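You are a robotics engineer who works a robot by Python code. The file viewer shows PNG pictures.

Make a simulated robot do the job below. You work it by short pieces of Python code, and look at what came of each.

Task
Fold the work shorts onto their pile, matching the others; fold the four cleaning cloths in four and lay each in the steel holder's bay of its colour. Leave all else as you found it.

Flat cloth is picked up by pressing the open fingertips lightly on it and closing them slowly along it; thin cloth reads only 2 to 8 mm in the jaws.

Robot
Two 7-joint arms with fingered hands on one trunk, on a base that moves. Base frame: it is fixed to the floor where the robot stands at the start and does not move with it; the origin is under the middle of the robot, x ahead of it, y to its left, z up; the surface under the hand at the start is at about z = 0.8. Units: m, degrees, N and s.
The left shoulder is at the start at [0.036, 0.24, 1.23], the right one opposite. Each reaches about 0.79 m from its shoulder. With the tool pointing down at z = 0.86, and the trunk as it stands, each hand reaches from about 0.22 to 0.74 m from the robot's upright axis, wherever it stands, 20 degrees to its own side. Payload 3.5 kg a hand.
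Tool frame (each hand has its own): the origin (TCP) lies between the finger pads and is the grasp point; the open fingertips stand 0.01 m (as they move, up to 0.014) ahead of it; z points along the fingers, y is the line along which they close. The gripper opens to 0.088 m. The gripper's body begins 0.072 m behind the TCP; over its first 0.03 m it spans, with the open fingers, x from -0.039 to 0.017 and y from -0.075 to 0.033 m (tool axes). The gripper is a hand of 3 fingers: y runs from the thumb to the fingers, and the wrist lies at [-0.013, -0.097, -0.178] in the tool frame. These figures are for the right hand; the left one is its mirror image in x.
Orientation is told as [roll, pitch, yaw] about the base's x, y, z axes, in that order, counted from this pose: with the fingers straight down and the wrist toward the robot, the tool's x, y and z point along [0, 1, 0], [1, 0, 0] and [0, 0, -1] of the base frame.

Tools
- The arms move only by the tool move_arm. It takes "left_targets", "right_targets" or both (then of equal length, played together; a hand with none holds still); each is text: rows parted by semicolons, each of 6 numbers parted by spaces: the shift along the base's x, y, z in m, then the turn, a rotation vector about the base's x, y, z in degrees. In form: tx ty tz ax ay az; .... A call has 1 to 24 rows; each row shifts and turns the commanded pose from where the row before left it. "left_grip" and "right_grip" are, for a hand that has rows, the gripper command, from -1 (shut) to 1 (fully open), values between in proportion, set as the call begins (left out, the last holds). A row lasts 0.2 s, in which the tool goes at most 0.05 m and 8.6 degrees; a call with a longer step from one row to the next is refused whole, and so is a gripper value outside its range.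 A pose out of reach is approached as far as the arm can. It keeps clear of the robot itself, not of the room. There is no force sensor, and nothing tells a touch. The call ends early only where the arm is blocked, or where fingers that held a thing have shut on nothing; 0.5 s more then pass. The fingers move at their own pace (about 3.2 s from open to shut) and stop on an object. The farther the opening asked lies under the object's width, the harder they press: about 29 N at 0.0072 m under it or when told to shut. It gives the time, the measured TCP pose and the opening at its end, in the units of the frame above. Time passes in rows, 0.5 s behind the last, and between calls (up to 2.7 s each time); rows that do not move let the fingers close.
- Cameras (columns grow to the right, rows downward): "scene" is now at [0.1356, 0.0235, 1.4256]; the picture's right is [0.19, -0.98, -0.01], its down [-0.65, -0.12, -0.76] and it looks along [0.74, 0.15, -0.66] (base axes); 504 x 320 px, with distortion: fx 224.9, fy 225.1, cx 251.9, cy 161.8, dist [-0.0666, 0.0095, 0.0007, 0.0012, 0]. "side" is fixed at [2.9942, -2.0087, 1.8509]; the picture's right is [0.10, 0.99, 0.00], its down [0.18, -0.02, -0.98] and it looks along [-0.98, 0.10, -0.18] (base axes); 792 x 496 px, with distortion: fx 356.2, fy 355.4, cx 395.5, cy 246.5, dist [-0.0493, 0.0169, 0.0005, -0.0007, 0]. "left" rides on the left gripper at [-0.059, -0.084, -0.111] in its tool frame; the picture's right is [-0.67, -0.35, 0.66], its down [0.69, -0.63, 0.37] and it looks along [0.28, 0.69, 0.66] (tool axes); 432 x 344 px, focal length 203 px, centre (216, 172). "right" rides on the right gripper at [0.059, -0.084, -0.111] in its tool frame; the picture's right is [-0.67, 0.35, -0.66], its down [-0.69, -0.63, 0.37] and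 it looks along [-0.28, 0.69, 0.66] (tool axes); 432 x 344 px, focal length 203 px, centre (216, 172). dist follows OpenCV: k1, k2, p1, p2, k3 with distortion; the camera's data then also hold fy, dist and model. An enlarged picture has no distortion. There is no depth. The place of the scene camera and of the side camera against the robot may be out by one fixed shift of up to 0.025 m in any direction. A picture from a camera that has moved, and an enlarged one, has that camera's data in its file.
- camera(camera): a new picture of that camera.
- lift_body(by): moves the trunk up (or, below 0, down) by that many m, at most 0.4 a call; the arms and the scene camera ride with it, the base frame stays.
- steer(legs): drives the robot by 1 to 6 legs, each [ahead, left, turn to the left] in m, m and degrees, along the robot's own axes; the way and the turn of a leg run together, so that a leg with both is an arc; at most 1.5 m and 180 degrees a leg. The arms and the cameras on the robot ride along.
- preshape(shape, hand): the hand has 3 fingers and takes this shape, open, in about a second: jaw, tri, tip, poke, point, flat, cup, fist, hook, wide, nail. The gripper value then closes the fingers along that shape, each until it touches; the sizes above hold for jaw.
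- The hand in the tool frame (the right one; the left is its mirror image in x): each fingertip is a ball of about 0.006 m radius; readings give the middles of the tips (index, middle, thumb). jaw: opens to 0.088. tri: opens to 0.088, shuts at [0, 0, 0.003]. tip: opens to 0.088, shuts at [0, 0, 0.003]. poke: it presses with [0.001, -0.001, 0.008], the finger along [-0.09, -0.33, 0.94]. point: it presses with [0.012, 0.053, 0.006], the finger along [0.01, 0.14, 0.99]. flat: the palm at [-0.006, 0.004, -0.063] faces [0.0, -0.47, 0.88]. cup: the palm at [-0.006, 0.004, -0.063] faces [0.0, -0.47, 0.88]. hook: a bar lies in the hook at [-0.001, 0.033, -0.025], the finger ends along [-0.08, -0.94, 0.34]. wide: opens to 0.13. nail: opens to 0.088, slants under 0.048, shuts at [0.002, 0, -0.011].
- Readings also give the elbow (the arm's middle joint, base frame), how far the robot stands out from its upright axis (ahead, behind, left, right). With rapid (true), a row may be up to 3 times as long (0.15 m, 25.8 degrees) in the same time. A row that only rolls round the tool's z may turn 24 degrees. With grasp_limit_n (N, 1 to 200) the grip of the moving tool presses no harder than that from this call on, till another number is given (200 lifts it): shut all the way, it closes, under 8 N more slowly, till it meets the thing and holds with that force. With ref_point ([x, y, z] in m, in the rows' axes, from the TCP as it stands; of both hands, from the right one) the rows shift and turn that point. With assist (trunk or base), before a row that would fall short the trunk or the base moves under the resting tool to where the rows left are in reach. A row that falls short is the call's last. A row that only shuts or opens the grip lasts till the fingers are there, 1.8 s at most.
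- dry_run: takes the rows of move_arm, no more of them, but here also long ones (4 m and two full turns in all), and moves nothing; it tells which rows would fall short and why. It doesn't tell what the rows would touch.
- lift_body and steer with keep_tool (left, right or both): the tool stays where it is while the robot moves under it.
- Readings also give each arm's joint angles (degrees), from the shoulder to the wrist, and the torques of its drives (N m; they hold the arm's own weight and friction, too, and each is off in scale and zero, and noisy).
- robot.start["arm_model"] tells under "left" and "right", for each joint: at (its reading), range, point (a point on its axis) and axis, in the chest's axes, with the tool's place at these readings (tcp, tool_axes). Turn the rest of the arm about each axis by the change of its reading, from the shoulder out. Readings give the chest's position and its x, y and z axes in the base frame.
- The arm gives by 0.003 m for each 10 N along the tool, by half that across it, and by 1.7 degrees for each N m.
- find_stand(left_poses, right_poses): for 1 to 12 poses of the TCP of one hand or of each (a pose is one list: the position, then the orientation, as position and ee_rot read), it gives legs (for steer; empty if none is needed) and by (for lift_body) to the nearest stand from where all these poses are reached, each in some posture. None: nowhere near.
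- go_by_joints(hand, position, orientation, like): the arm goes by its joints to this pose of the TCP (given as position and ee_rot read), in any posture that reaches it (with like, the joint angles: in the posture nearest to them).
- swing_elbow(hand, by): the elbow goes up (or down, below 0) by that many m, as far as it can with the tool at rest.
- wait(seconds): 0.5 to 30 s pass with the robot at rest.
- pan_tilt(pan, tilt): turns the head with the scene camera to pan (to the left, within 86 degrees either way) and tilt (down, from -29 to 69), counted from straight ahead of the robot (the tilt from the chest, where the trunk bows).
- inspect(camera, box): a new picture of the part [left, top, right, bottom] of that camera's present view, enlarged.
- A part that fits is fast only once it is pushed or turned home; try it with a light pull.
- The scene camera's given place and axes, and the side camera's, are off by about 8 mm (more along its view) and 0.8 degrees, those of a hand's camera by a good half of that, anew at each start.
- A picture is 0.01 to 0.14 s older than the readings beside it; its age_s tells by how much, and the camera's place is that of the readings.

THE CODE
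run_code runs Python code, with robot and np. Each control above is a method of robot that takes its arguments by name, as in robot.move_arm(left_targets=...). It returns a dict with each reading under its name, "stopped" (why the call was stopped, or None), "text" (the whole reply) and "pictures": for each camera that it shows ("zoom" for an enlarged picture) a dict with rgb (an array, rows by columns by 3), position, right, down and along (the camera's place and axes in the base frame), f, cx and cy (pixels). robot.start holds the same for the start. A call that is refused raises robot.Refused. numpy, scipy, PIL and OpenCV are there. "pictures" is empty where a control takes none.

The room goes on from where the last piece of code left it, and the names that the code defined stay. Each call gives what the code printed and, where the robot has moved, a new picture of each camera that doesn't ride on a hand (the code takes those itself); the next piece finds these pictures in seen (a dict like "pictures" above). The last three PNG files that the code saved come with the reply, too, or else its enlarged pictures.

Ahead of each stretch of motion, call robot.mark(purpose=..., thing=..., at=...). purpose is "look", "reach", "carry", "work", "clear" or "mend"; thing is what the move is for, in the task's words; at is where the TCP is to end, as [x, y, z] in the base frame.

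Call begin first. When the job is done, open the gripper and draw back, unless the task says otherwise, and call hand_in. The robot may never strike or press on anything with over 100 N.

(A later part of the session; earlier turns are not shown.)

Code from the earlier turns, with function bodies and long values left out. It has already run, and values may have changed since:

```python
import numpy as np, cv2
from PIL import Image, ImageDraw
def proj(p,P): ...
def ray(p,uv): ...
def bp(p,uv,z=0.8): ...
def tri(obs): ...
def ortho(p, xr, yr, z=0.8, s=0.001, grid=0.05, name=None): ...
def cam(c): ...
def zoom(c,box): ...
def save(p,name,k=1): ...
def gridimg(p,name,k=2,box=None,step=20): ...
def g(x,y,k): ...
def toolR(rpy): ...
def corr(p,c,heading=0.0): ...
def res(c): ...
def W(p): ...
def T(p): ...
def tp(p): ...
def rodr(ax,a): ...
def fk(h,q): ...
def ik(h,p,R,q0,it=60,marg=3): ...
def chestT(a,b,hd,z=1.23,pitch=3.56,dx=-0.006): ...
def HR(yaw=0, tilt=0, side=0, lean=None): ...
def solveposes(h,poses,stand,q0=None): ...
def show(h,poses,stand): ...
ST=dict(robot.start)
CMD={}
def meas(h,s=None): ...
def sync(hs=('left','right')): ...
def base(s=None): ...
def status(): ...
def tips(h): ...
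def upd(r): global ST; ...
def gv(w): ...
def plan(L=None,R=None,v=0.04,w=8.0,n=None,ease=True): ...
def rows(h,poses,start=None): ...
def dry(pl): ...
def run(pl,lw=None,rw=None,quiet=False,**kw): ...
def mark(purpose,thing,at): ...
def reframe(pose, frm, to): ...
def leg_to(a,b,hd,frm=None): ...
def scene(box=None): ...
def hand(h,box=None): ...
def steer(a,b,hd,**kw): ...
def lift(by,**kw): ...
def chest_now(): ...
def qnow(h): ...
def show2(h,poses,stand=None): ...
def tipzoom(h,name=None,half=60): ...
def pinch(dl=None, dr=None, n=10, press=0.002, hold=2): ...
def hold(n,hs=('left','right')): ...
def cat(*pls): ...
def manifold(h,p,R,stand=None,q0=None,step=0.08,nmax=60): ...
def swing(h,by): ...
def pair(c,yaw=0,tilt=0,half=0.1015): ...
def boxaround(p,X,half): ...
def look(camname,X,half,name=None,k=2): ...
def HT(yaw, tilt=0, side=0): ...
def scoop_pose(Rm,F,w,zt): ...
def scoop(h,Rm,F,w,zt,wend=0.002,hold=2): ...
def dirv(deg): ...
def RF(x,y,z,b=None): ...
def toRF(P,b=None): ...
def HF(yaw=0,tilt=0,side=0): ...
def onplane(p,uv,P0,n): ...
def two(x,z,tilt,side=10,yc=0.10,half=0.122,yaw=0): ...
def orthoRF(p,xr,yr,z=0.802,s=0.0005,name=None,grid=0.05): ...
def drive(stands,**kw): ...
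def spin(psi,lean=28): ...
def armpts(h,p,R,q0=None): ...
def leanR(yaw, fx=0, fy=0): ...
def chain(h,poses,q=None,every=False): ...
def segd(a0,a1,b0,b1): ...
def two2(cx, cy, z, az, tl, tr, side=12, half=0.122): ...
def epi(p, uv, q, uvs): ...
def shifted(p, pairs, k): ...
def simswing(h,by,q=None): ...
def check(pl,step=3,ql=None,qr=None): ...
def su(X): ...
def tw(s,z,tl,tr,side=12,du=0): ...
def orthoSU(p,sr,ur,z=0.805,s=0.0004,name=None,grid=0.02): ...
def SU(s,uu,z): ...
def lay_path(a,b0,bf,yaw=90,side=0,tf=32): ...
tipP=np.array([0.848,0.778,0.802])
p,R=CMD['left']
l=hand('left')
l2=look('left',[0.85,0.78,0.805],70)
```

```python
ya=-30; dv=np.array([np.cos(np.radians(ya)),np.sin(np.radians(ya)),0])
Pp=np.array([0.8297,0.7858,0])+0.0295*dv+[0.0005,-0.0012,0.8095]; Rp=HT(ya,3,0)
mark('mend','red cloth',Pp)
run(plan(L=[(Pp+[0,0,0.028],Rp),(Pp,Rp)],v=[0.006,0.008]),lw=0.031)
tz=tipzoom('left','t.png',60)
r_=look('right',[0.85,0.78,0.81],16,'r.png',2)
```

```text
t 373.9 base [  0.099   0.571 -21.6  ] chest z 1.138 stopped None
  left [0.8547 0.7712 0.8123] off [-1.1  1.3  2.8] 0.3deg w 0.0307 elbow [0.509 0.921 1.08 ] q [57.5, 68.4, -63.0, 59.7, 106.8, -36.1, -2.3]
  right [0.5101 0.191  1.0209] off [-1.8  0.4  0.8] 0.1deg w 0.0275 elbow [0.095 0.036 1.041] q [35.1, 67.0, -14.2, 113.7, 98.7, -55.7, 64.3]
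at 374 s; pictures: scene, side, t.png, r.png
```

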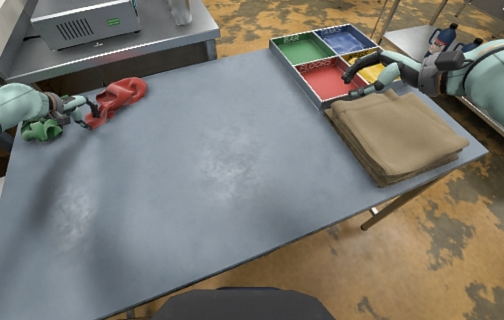

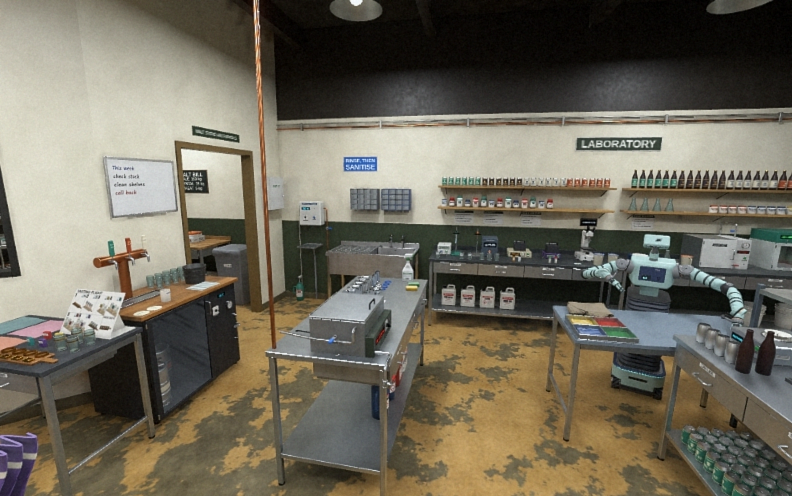

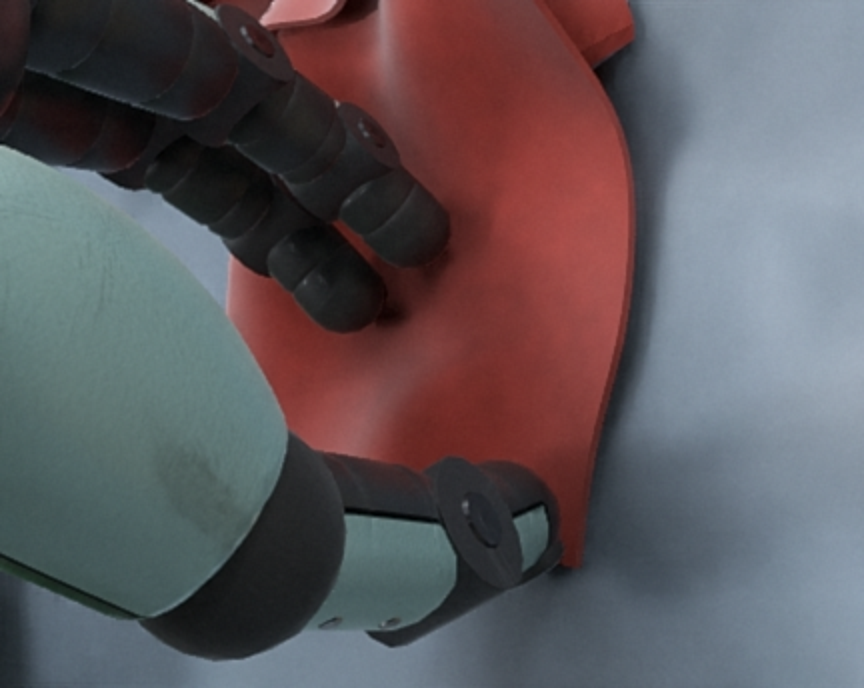

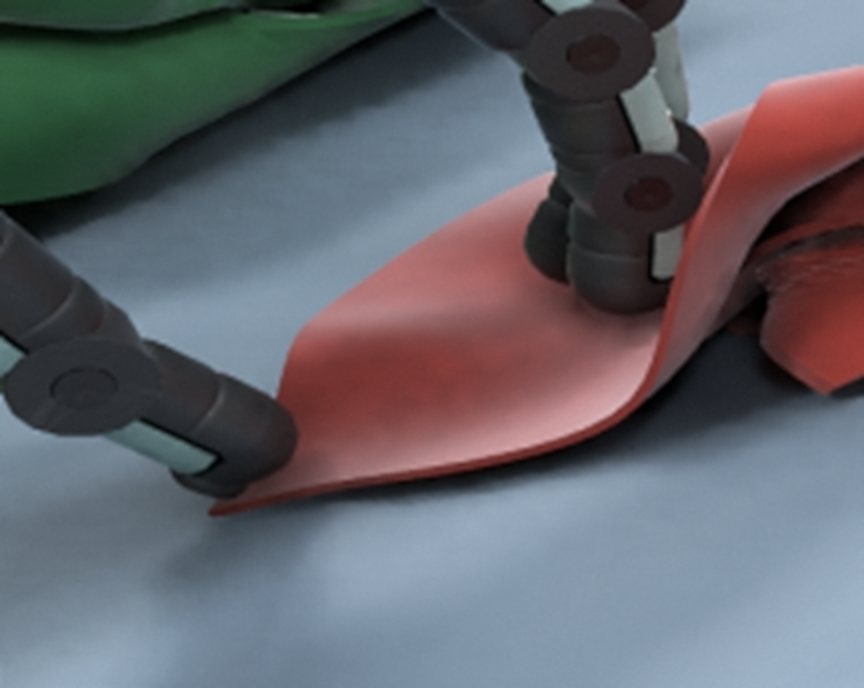

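```python
Pp2=Pp+[0.0035,-0.0050,0]
pl={'left':[(Pp+[0.0005,-0.0005,0.007],Rp),(Pp2+[0,0,0.007],Rp),(Pp2+[0,0,0.002],Rp),(Pp2,Rp)]}
run(pl)
tz0=tipzoom('left','t0.png',60)
run(hold(3,('left',)),lw=0.015)
tz=tipzoom('left','t.png',60)
r_=look('right',[0.85,0.78,0.81],16,'r.png',2)
```

```text
t 375.1 base [  0.099   0.571 -21.6  ] chest z 1.1383 stopped None
  left [0.8583 0.765  0.8125] off [-1.   0.1  3. ] 0.4deg w 0.0309 elbow [0.513 0.915 1.082] q [59.3, 67.7, -65.4, 58.7, 107.8, -35.4, -2.5]
  right [0.5105 0.1913 1.0209] off [-1.3  0.6  0.8] 0.1deg w 0.0275 elbow [0.095 0.036 1.041] q [35.1, 67.0, -14.2, 113.7, 98.6, -55.7, 64.2]
t 376.8 base [  0.099   0.571 -21.6  ] chest z 1.1383 stopped None
  left [0.8583 0.7659 0.8114] off [-0.9  1.   1.9] 0.3deg w 0.0073 elbow [0.513 0.915 1.082] q [59.1, 67.7, -65.3, 58.5, 108.0, -35.5, -2.8]
  right [0.5106 0.1912 1.0208] off [-1.2  0.6  0.7] 0.1deg w 0.0275 elbow [0.095 0.036 1.041] q [35.1, 67.0, -14.2, 113.7, 98.6, -55.7, 64.3]
at 377 s; pictures: scene, side, t0.png, t.png, r.png
```

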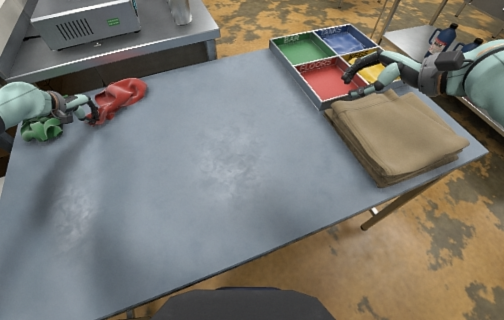

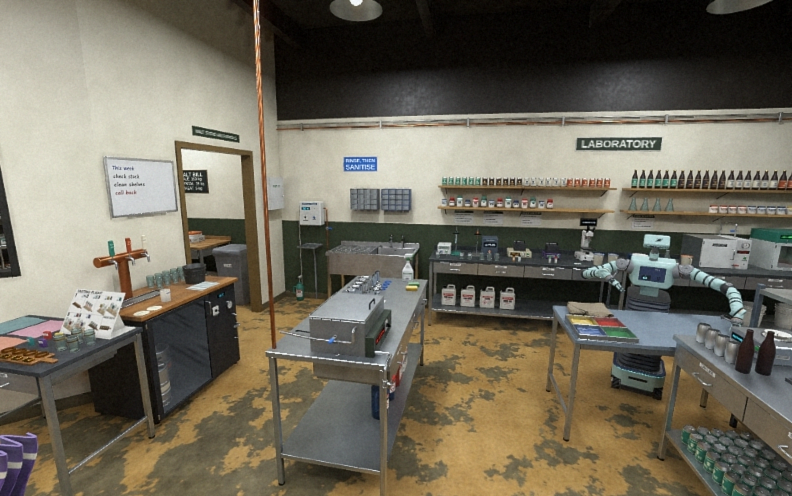

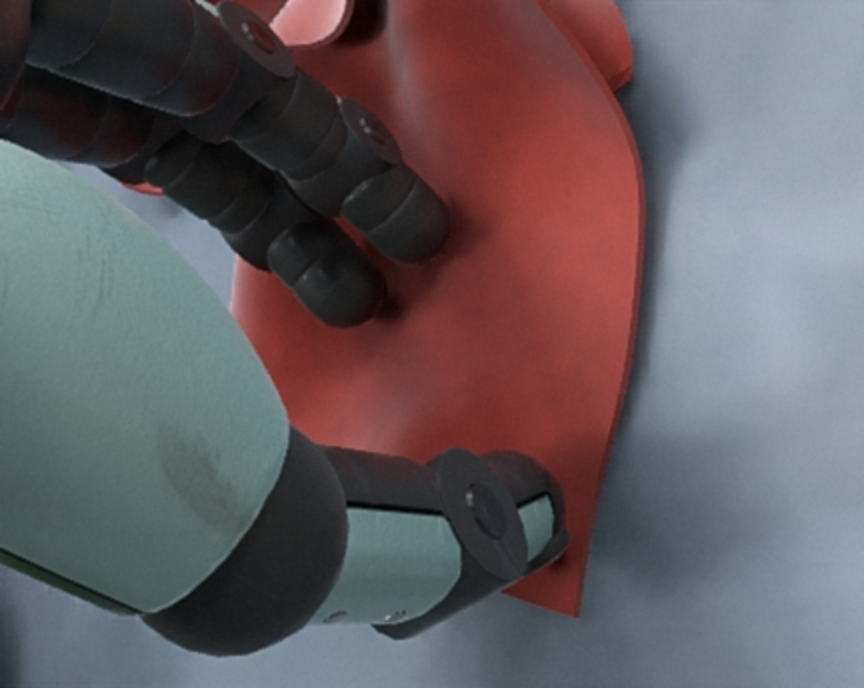

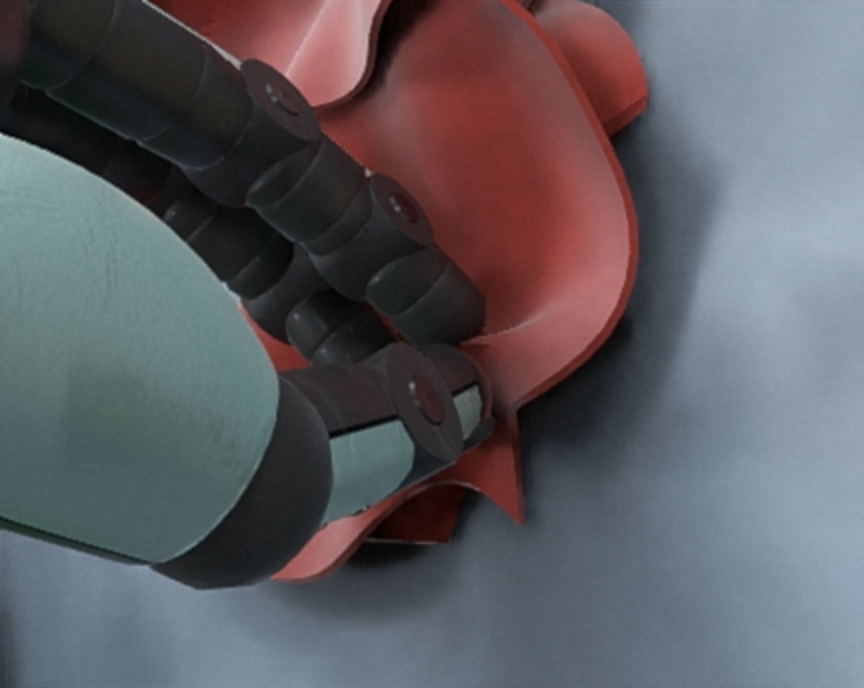

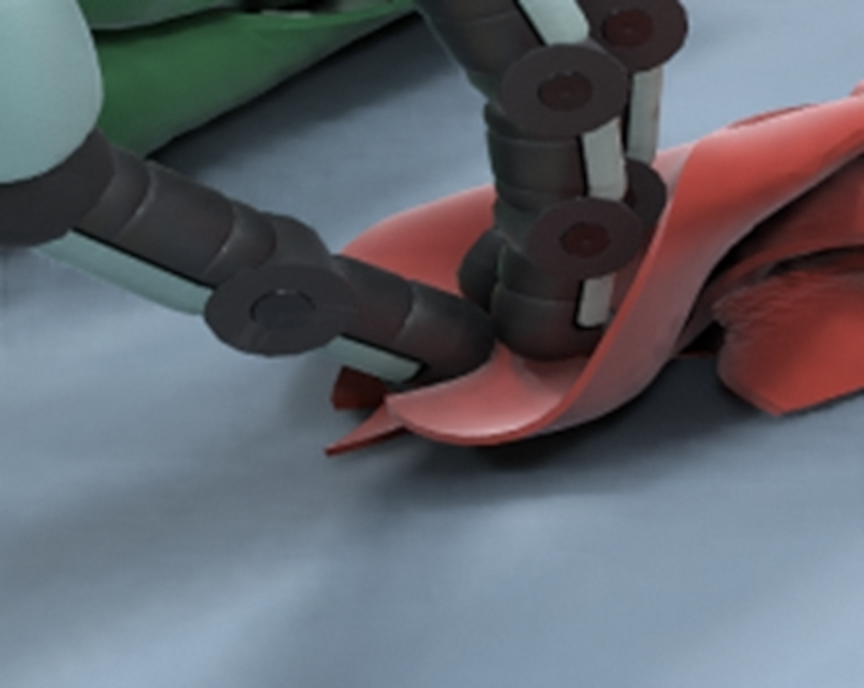

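```python
pinch(dl=[0,0,0],n=2,press=0.0)
tz0=tipzoom('left','t0.png',60)
p,R=CMD['left']
mark('work','red cloth',RF(0.54,0.10,1.20))
run(plan(L=[(p+[-0.006,0.002,0.035],R)],v=0.010))
tz=tipzoom('left','t.png',60)
r_=look('right',[0.85,0.78,0.83],20,'r.png',2)
```

```text
t 378.3 base [  0.099   0.571 -21.6  ] chest z 1.1382 stopped None
  left [0.8585 0.7663 0.8101] off [-0.8  1.5  0.6] 0.3deg w 0.0 elbow [0.513 0.915 1.081] q [59.1, 67.6, -65.3, 58.4, 108.0, -35.4, -2.9]
  right [0.511  0.1914 1.0207] off [-0.9  0.8  0.6] 0.1deg w 0.0275 elbow [0.095 0.036 1.041] q [35.1, 67.0, -14.2, 113.7, 98.7, -55.7, 64.3]
STOPPED t: 379.3
left_position: [1.047, 0.4742, 0.821]
left_ee_rot: [0.0, -3.0, -47.8]
left_grip_width: 0.0
left_shape: jaw
left_fingertips: [[-0.0041, -0.0048, 0.0001], [0.0109, -0.0005, 0.0014], [0.0028, 0.0087, -0.0046]]
left_joint angles: [59.6, 69.5, -65.6, 61.1, 107.1, -35.9, -0.6]
left_joint torques: [10.55, 9.51, 5.76, -0.14, 0.21, 0.24, -0.11]
left_elbow: [0.764, 0.724, 1.089]
right_position: [0.5449, 0.0292, 1.0211]
right_ee_rot: [47.8, -4.7, -36.0]
right_grip_width: 0.0275
right_shape: jaw
right_fingertips: [[0.0049, 0.0197, 0.0041], [-0.0089, 0.0192, 0.0038], [0.0006, -0.0197, 0.0021]]
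right_joint angles: [35.1, 67.0, -14.1, 113.8, 98.7, -55.7, 64.3]
right_joint torques: [8.72, 9.15, 5.97, 1.17, 0.07, 0.45, -0.01]
right_elbow: [0.101, 0.006, 1.041]
left joints allow a turn about the tool's z of: [30.0, 0.0]
trunk travel left (down, up): [-0.216, 0.239]
robot x, y, heading: [0.266, 0.5146, -39.1]
stands out: [0.67, 0.26, 0.55, 0.58]
chest position: [0.2826, 0.5016, 1.1382]
chest axes: [[0.7651, -0.6253, -0.154], [0.6328, 0.7743, -0.0003], [0.1194, -0.0973, 0.9881]]
head pan, tilt: [0.0, 48.0]
stopped in row 2 (left hand): the held thing left the tool; the commanded pose is now the measured one
Traceback (most recent call last):
  File "code149", line 5, in <module>
    run(plan(L=[(p+[-0.006,0.002,0.035],R)],v=0.010))
    ~~~^^^^^^^^^^^^^^^^^^^^^^^^^^^^^^^^^^^^^^^^^^^^^^
  File "code15", line 67, in run
    print('STOPPED',r['text']); sync(list(pl)); raise RuntimeError('stopped')
                                                ^^^^^^^^^^^^^^^^^^^^^^^^^^^^^
RuntimeError: stopped
at 379 s; pictures: scene, side, t0.png
```

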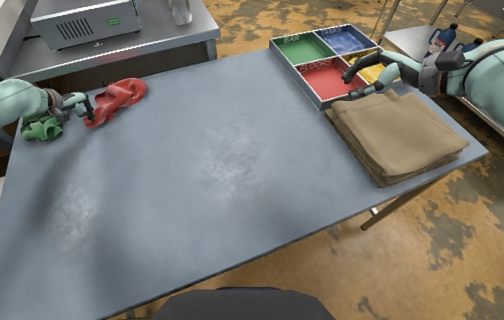

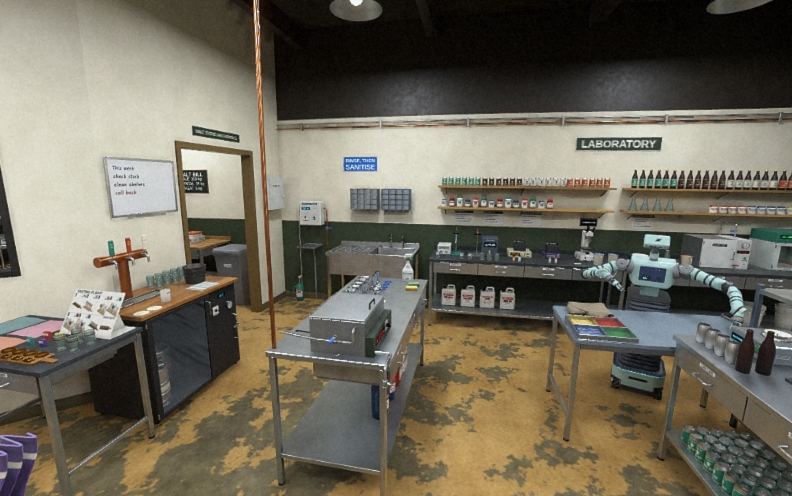

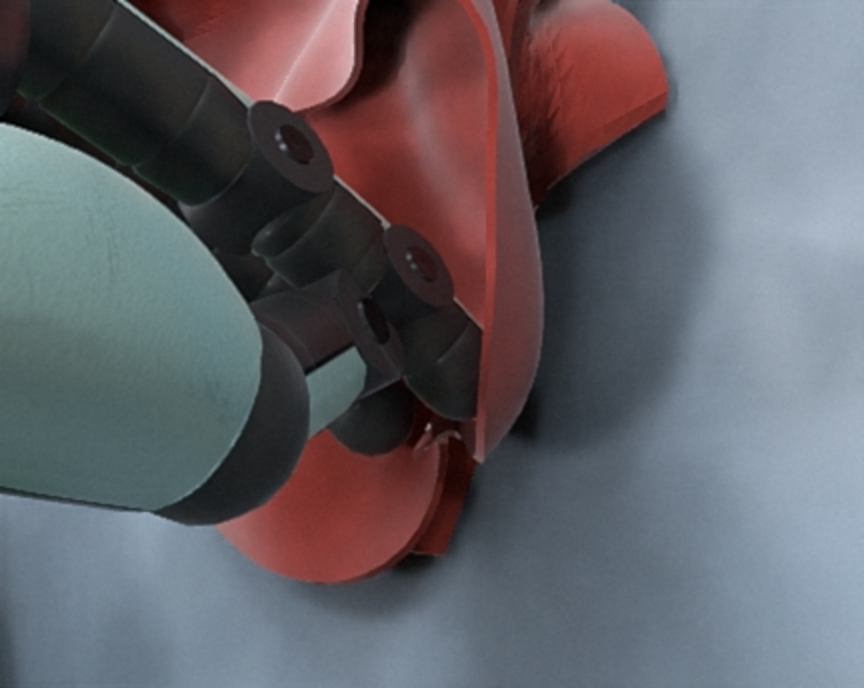

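```python
status()
tz=tipzoom('left','t.png',70)
r_=look('right',[0.86,0.77,0.82],18,'r.png',2)
zs=look('scene',[0.87,0.76,0.82],16,'z.png',2)
```

```text
t 379.3 base [  0.099   0.571 -21.6  ] chest z 1.1382 stopped stopped in row 2 (left hand): the held thing left the tool; the commanded pose is now the measured one
  left [0.8559 0.7671 0.821 ] off [0. 0. 0.] 0.0deg w 0.0 elbow [0.511 0.92  1.089] q [59.6, 69.5, -65.6, 61.1, 107.1, -35.9, -0.6]
  right [0.5109 0.1917 1.0211] off [-1.   1.1  1. ] 0.1deg w 0.0275 elbow [0.095 0.036 1.041] q [35.1, 67.0, -14.1, 113.8, 98.7, -55.7, 64.3]
at 379 s; pictures: t.png, r.png, z.png
```

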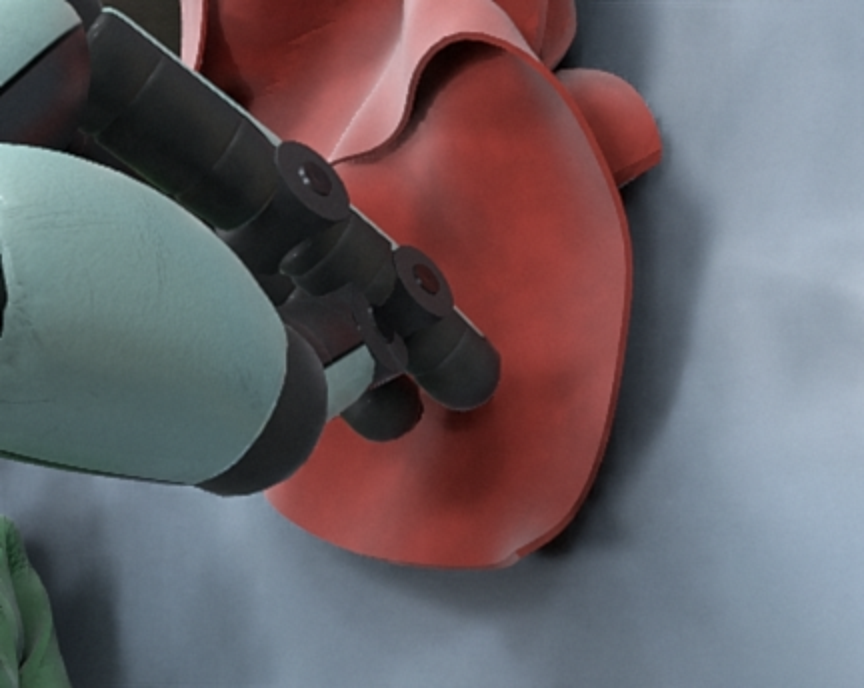

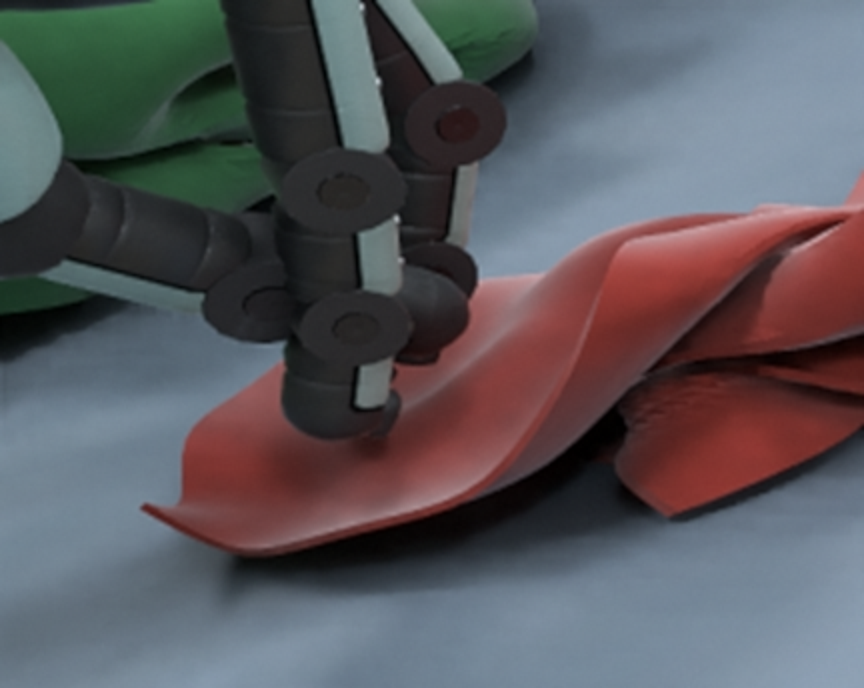

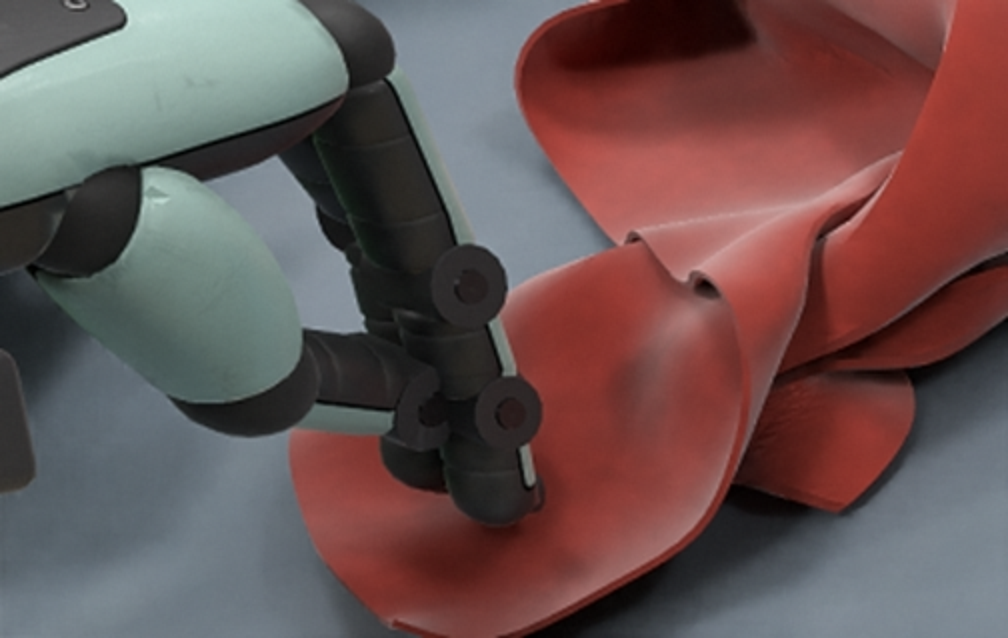

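```python
X,e=tri([(tz,g(520,556,2)),(r_,g(143,507,2))]); print('tip',X.round(4),e)
tl=tips('left'); print([t.round(4) for t in tl]); print('r',[((proj(r_,t)+.5)*2).round() for t in tl],'l',[((proj(tz,t)+.5)*2).round() for t in tl])
or_=shifted(r_,[(tl[0],(330,392)),(tl[2],(423,312))],2); ol_=shifted(tz,[(tl[0],(460,372))],2); print(or_,ol_)
X,e=tri([(tz,g(520,556,2)-ol_),(r_,g(143,507,2)-or_)]); print('tip',X.round(4),e)
E1=[g(*v,2)-or_ for v in [(143,507),(190,533),(245,555),(330,542),(420,515),(490,482),(550,410),(600,290),(620,243)]]
for b in [(560,530),(600,455),(622,360),(630,260),(605,160)]:
    P,e=epi(tz,g(*b,2)-ol_,r_,E1); print('E1',P.round(4),round(e,1))
E2=[g(*v,2)-or_ for v in [(143,507),(180,503),(185,445),(210,412),(283,362)]]
for b in [(490,568),(420,566),(340,547),(280,512)]:
    P,e=epi(tz,g(*b,2)-ol_,r_,E2); print('E2',P.round(4),round(e,1))
```

```text
tip [0.838  0.7883 0.8069] [array([-0.2, -0.2]), array([-0.5,  0.4])]
[array([0.8497, 0.766 , 0.8206]), array([0.8611, 0.7767, 0.8196]), array([0.8647, 0.7652, 0.826 ])]
r [array([297., 384.]), array([296., 346.]), array([362., 296.])] l [array([469., 357.]), array([397., 399.]), array([386., 311.])]
[23.4445  5.8304] [-4.5687  7.6743]
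tip [0.8316 0.7844 0.8143] [array([1. , 0.9]), array([ 0.4, -0.9])]
E1 [0.83   0.7791 0.8112] 0.1
E1 [0.8325 0.7681 0.8059] 0.2
E1 [0.8332 0.7547 0.8089] 0.1
E1 [0.8357 0.7413 0.8129] 0.4
E1 [0.8409 0.7299 0.8205] 0.6
E2 [0.8394 0.789  0.8097] 0.2
E2 [0.8483 0.7938 0.8132] 0.2
E2 [0.8662 0.7995 0.8121] 0.3
E2 [0.8763 0.7995 0.818 ] 26.4
at 379 s; pictures: none, as the robot has not moved
```

```python
ya=-32; dv=np.array([np.cos(np.radians(ya)),np.sin(np.radians(ya)),0])
Pp=np.array([0.8335,0.7850,0])+0.009*dv+[0.0008,-0.001,0.8105]; Rp=HT(ya,3,0)
mark('mend','red cloth',Pp)
p,R=CMD['left']
run(plan(L=[(p+[-0.004,0.003,0.012],R),(Pp+[0,0,0.024],Rp),(Pp,Rp)],v=[0.005,0.004,0.008]),lw=0.034)
tz=tipzoom('left','t.png',60)
r_=look('right',[0.845,0.78,0.812],16,'r.png',2)
```

```text
t 381.9 base [  0.099   0.571 -21.6  ] chest z 1.1383 stopped None
  left [0.8425 0.7791 0.812 ] off [ 0.6 -0.1  1.5] 0.1deg w 0.0334 elbow [0.501 0.934 1.086] q [55.9, 71.4, -63.5, 63.6, 108.6, -34.7, -4.5]
  right [0.5107 0.1913 1.0209] off [-1.2  0.7  0.8] 0.1deg w 0.0275 elbow [0.095 0.036 1.041] q [35.1, 67.0, -14.2, 113.7, 98.6, -55.7, 64.3]
at 382 s; pictures: scene, side, t.png, r.png
```

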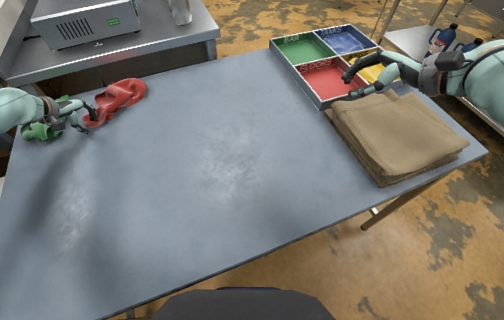

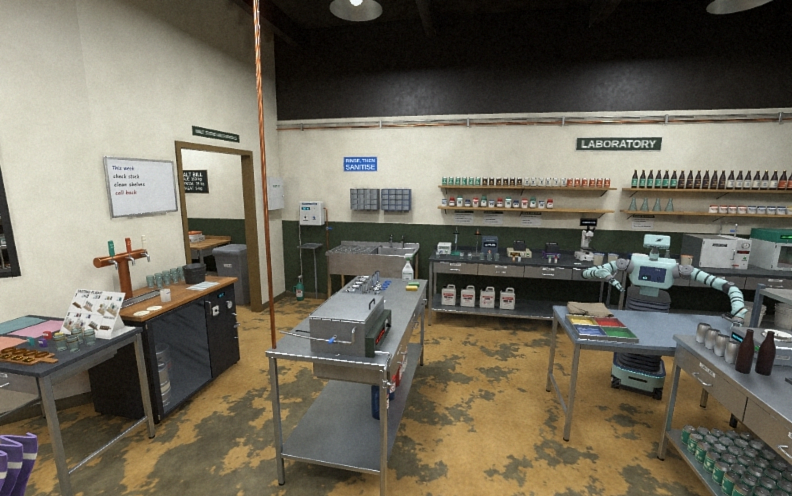

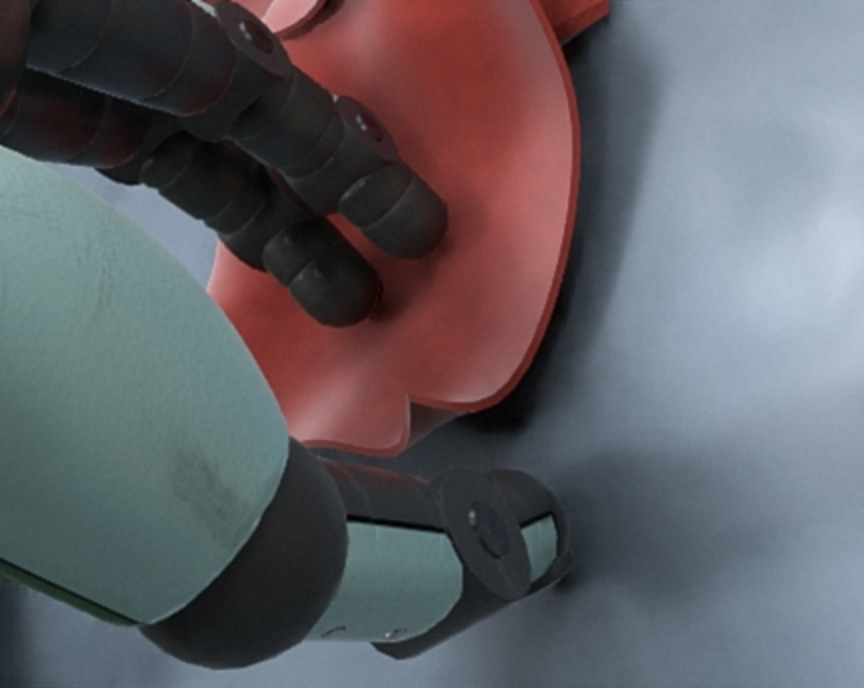

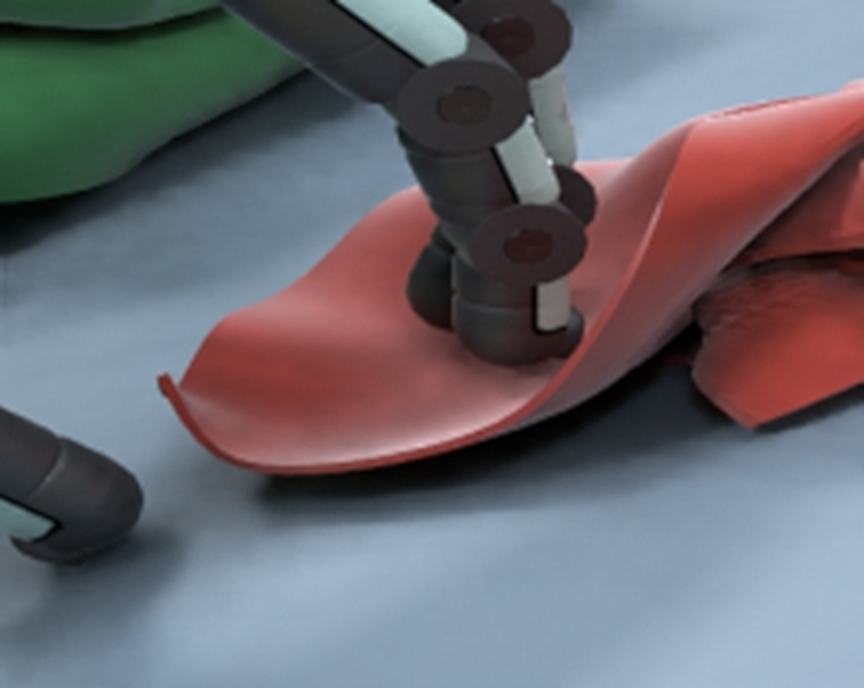

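```python
pinch(dl=0.013*dv,n=5,press=0.0,hold=3)
tz=tipzoom('left','t.png',60)
r_=look('right',[0.85,0.775,0.815],16,'r.png',2)
print(ST['left_fingertips'])
```

```text
t 383.9 base [  0.099   0.571 -21.6  ] chest z 1.1382 stopped None
  left [0.8532 0.7719 0.8125] off [ 0.2 -0.5  2. ] 0.2deg w 0.0 elbow [0.508 0.922 1.081] q [57.4, 68.7, -63.0, 59.7, 109.3, -36.4, -5.8]
  right [0.5108 0.1911 1.0207] off [-1.1  0.5  0.6] 0.1deg w 0.0275 elbow [0.095 0.036 1.041] q [35.1, 67.0, -14.2, 113.7, 98.7, -55.7, 64.2]
[[-0.0057, 0.0019, 0.0032], [0.0092, 0.002, 0.0034], [0.0002, -0.0083, 0.0033]]
at 385 s; pictures: scene, side, t.png, r.png
```

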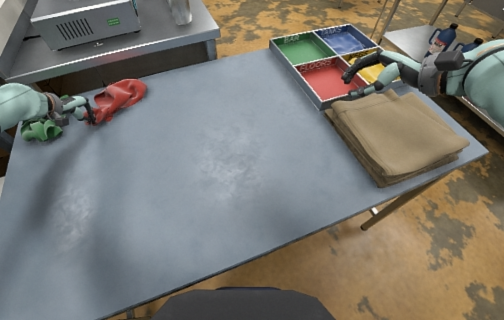

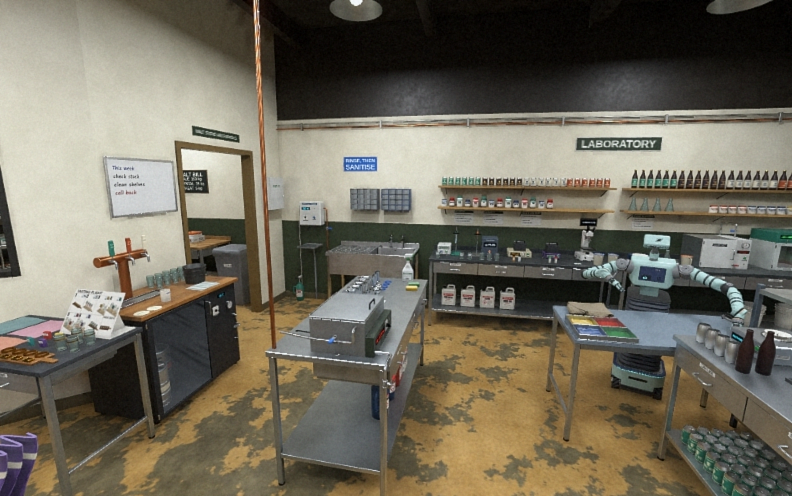

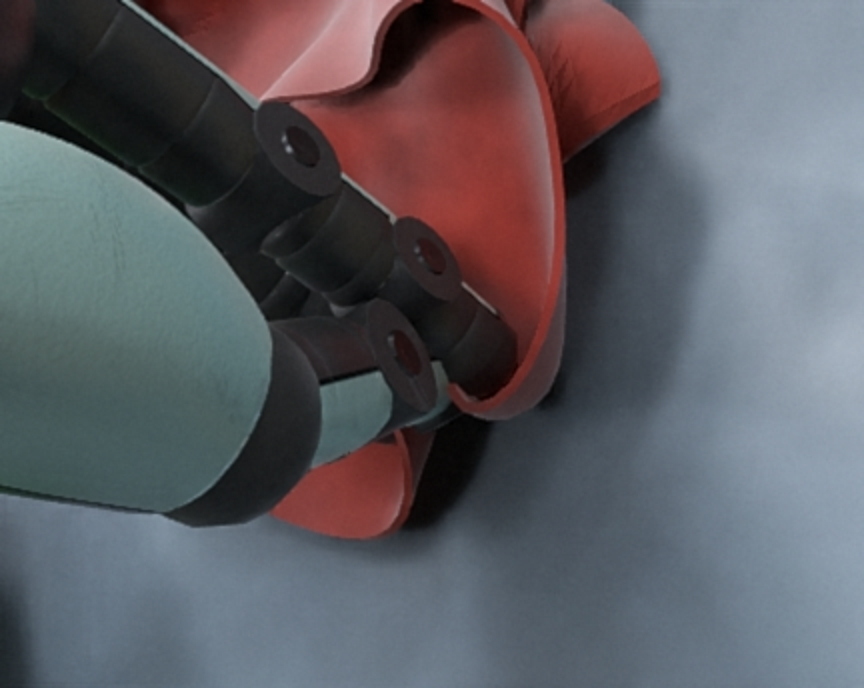

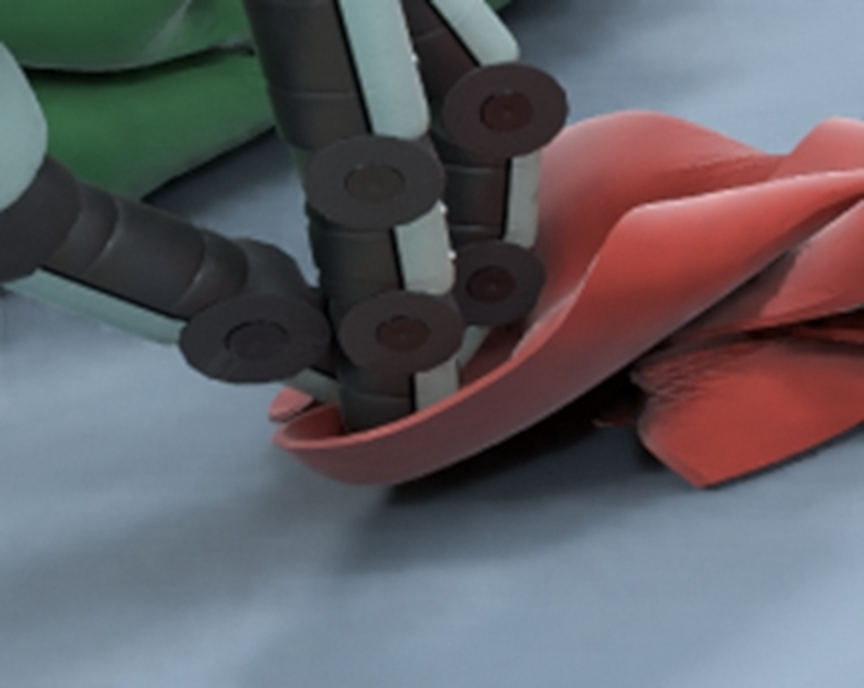

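```python
c,Rc=chest_now()
p,R=CMD['left']
Lw=[(p+[-0.004,0,0.04],R),(np.array([0.81,0.73,0.99]),HT(ya,10,0)),(np.array([0.73,0.60,1.17]),HF(-6,22,0)),(RF(0.54,0.10,1.21),HF(0,25,-8))]
pl=plan(L=Lw,v=[0.012,0.03,0.04,0.035]); r=dry(pl); _=check(pl,6)
mark('work','red cloth',Lw[-1][0])
run(pl)
zs=look('scene',RF(0.54,0.10,1.0),75,'z.png',2)
sa=look('side',RF(0.54,0.10,1.02),36,'z2.png',1.5)
r_=hand('right'); l=hand('left')
def both(l,r_):
    I=Image.new('RGB',(1728,688)); I.paste(Image.fromarray(l['rgb']).resize((864,688),Image.BICUBIC),(0,0)); I.paste(Image.fromarray(r_['rgb']).resize((864,688),Image.BICUBIC),(864,0)); I.save('m.png')
both(l,r_)
```

```text
21 rows; dry: every row is in reach
left fingertips at the last pose, as now bent (base frame): [[0.744, 0.248, 1.208], [0.757, 0.256, 1.207], [0.75, 0.253, 1.21]]
0 d 0.705 arms 0.75 L 0.000 [ 57.  68. -63.  58. 110. -37.  -7.] [0.25 0.47 1.08] R 0.000 [ 36.  66. -15. 113.  98. -56.  64.] [ 0.2  -0.5   1.04]
6 d 0.656 arms 0.71 L 0.000 [ 64.  83. -64.  80. 103. -39.  12.] [0.22 0.5  1.15] R 0.000 [ 36.  66. -15. 113.  98. -56.  64.] [ 0.2  -0.5   1.04]
12 d 0.541 arms 0.60 L 0.000 [ 83.  92. -60. 106.  90. -58.  53.] [0.2  0.5  1.22] R 0.000 [ 36.  66. -15. 113.  98. -56.  64.] [ 0.2  -0.5   1.04]
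18 d 0.399 arms 0.46 L 0.000 [104.  73. -61. 116.  87. -90.  99.] [0.28 0.44 1.25] R 0.000 [ 36.  66. -15. 113.  98. -56.  64.] [ 0.2  -0.5   1.04]
20 d 0.357 arms 0.42 L 0.000 [109.  66. -63. 117.  87. -97. 112.] [0.3  0.4  1.26] R 0.000 [ 36.  66. -15. 113.  98. -56.  64.] [ 0.2  -0.5   1.04]
t 389.3 base [  0.099   0.571 -21.6  ] chest z 1.138 stopped None
  left [0.6373 0.4633 1.2104] off [-0.6 -1.7  0.4] 0.3deg w 0.0 elbow [0.529 0.835 1.267] q [109.8, 65.3, -63.3, 117.1, 88.0, -97.7, 112.3]
  right [0.5108 0.1907 1.0206] off [-1.1  0.1  0.5] 0.1deg w 0.0275 elbow [0.095 0.036 1.041] q [35.1, 67.1, -14.1, 113.7, 98.7, -55.7, 64.3]
at 393 s; pictures: scene, side, z.png, z2.png, m.png
```

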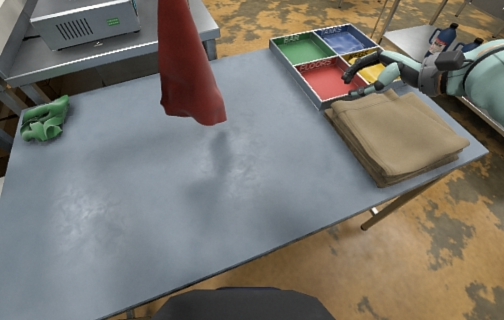

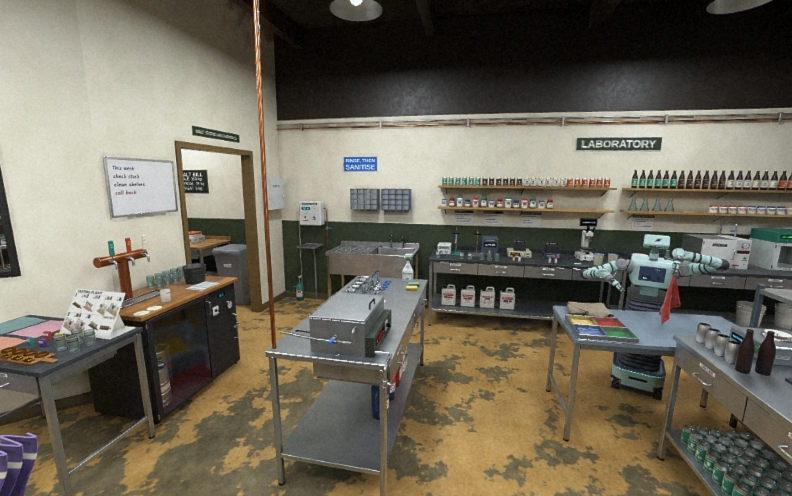

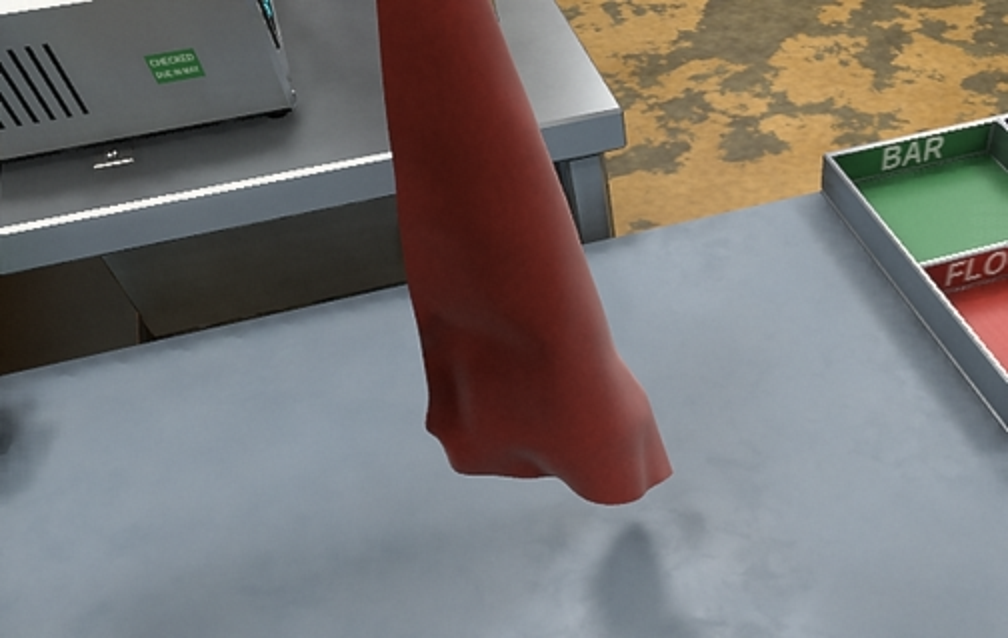

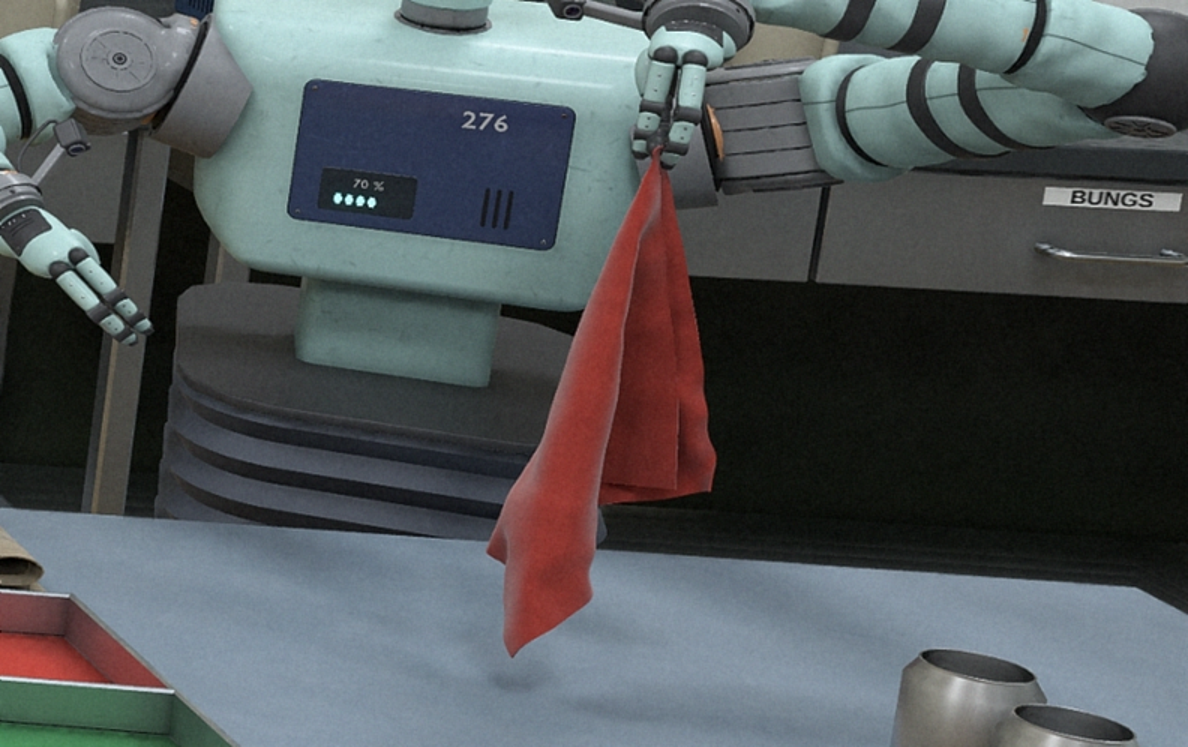

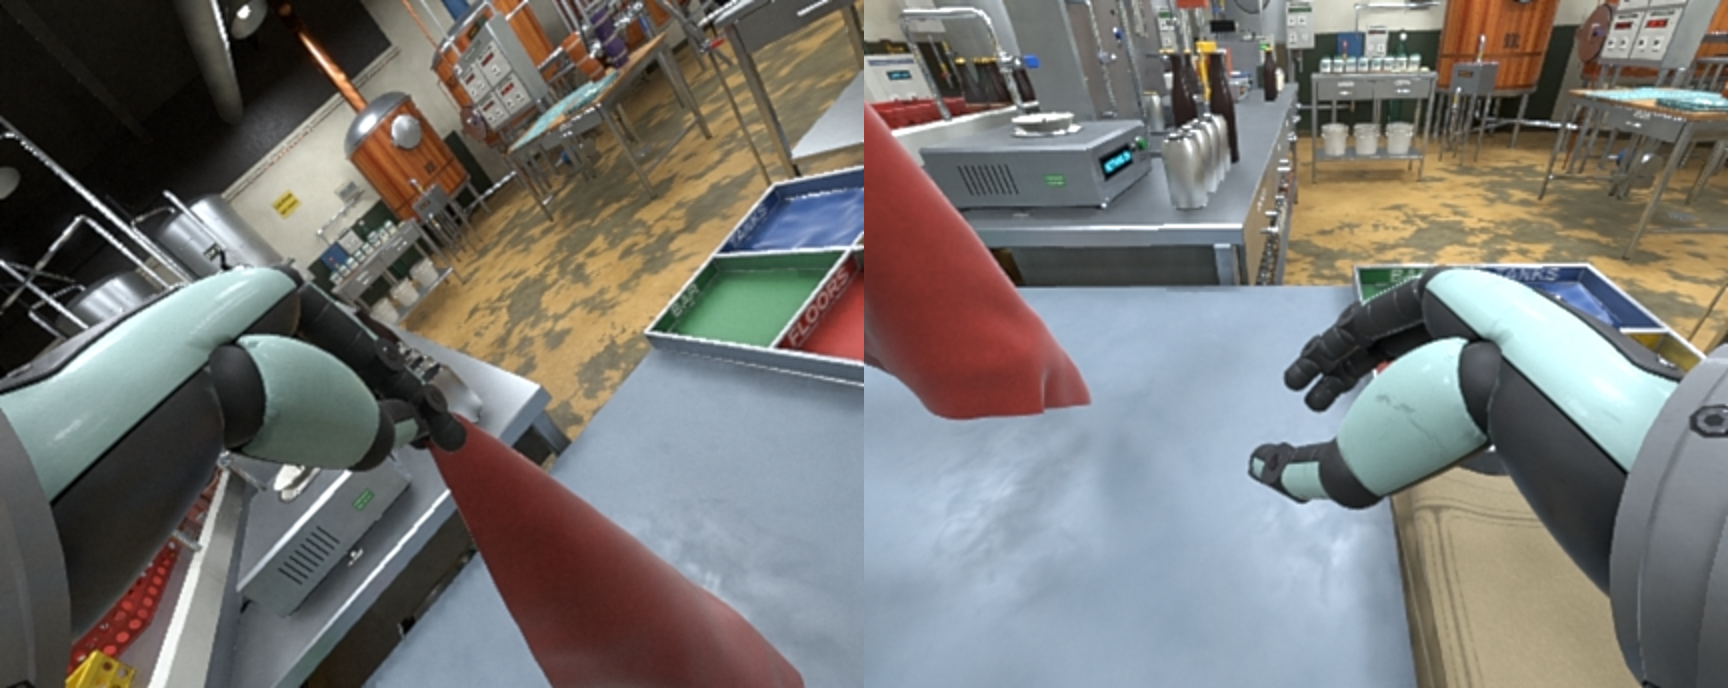

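```python
tl=tips('left'); print([((proj(sa,t)+.5)*1.5).round() for t in tl])
os_=shifted(sa,[(tl[0],(643,157)),(tl[1],(671,159))],1.5); print(os_)
for n,a,b in [('D',(428,428),(711,491)),('C',(673,472),(513,657)),('K',(610,503),(487,551))]:
    X,e=tri([(zs,g(*a,2)),(sa,g(*b,1.5)-os_)]); print(n,toRF(X).round(3),e)
X,e=tri([(zs,g(673,472,2)),(r_,g(1090-864,404,2))]); print('C r',toRF(X).round(3),e,(proj(sa,X)+os_+.5)*1.5)
X,e=tri([(zs,g(645,492,2)),(r_,g(1043-864,413,2))]); print('K r',toRF(X).round(3),e,(proj(sa,X)+os_+.5)*1.5)
sb=look('side',RF(0.54,0.12,0.97),16,'z2.png',1.5)
zb=look('scene',RF(0.54,0.12,0.93),32,'z.png',2)
print(toRF(sa['position']))
```

```text
[array([624., 130.]), array([649., 138.]), array([638., 128.])]
[13.587  16.0304]
D [0.524 0.162 0.958] [array([-2. , -0.6]), array([-2.1,  0.4])]
C [0.612 0.048 0.832] [array([-4.6, -0.6]), array([-7.2, -0.6])]
K [0.527 0.054 0.89 ] [array([14.4,  2.3]), array([18.9, -0.1])]
C r [0.592 0.04  0.863] [array([-1.5, -6. ]), array([-0.6,  4.4])] [493.6176 606.8238]
K r [0.561 0.056 0.877] [array([-1.5, -5.6]), array([-0.7,  4.3])] [518.6044 580.5972]
[ 3.7086 -0.2376  1.8509]
at 395 s; pictures: z2.png, z.png
```

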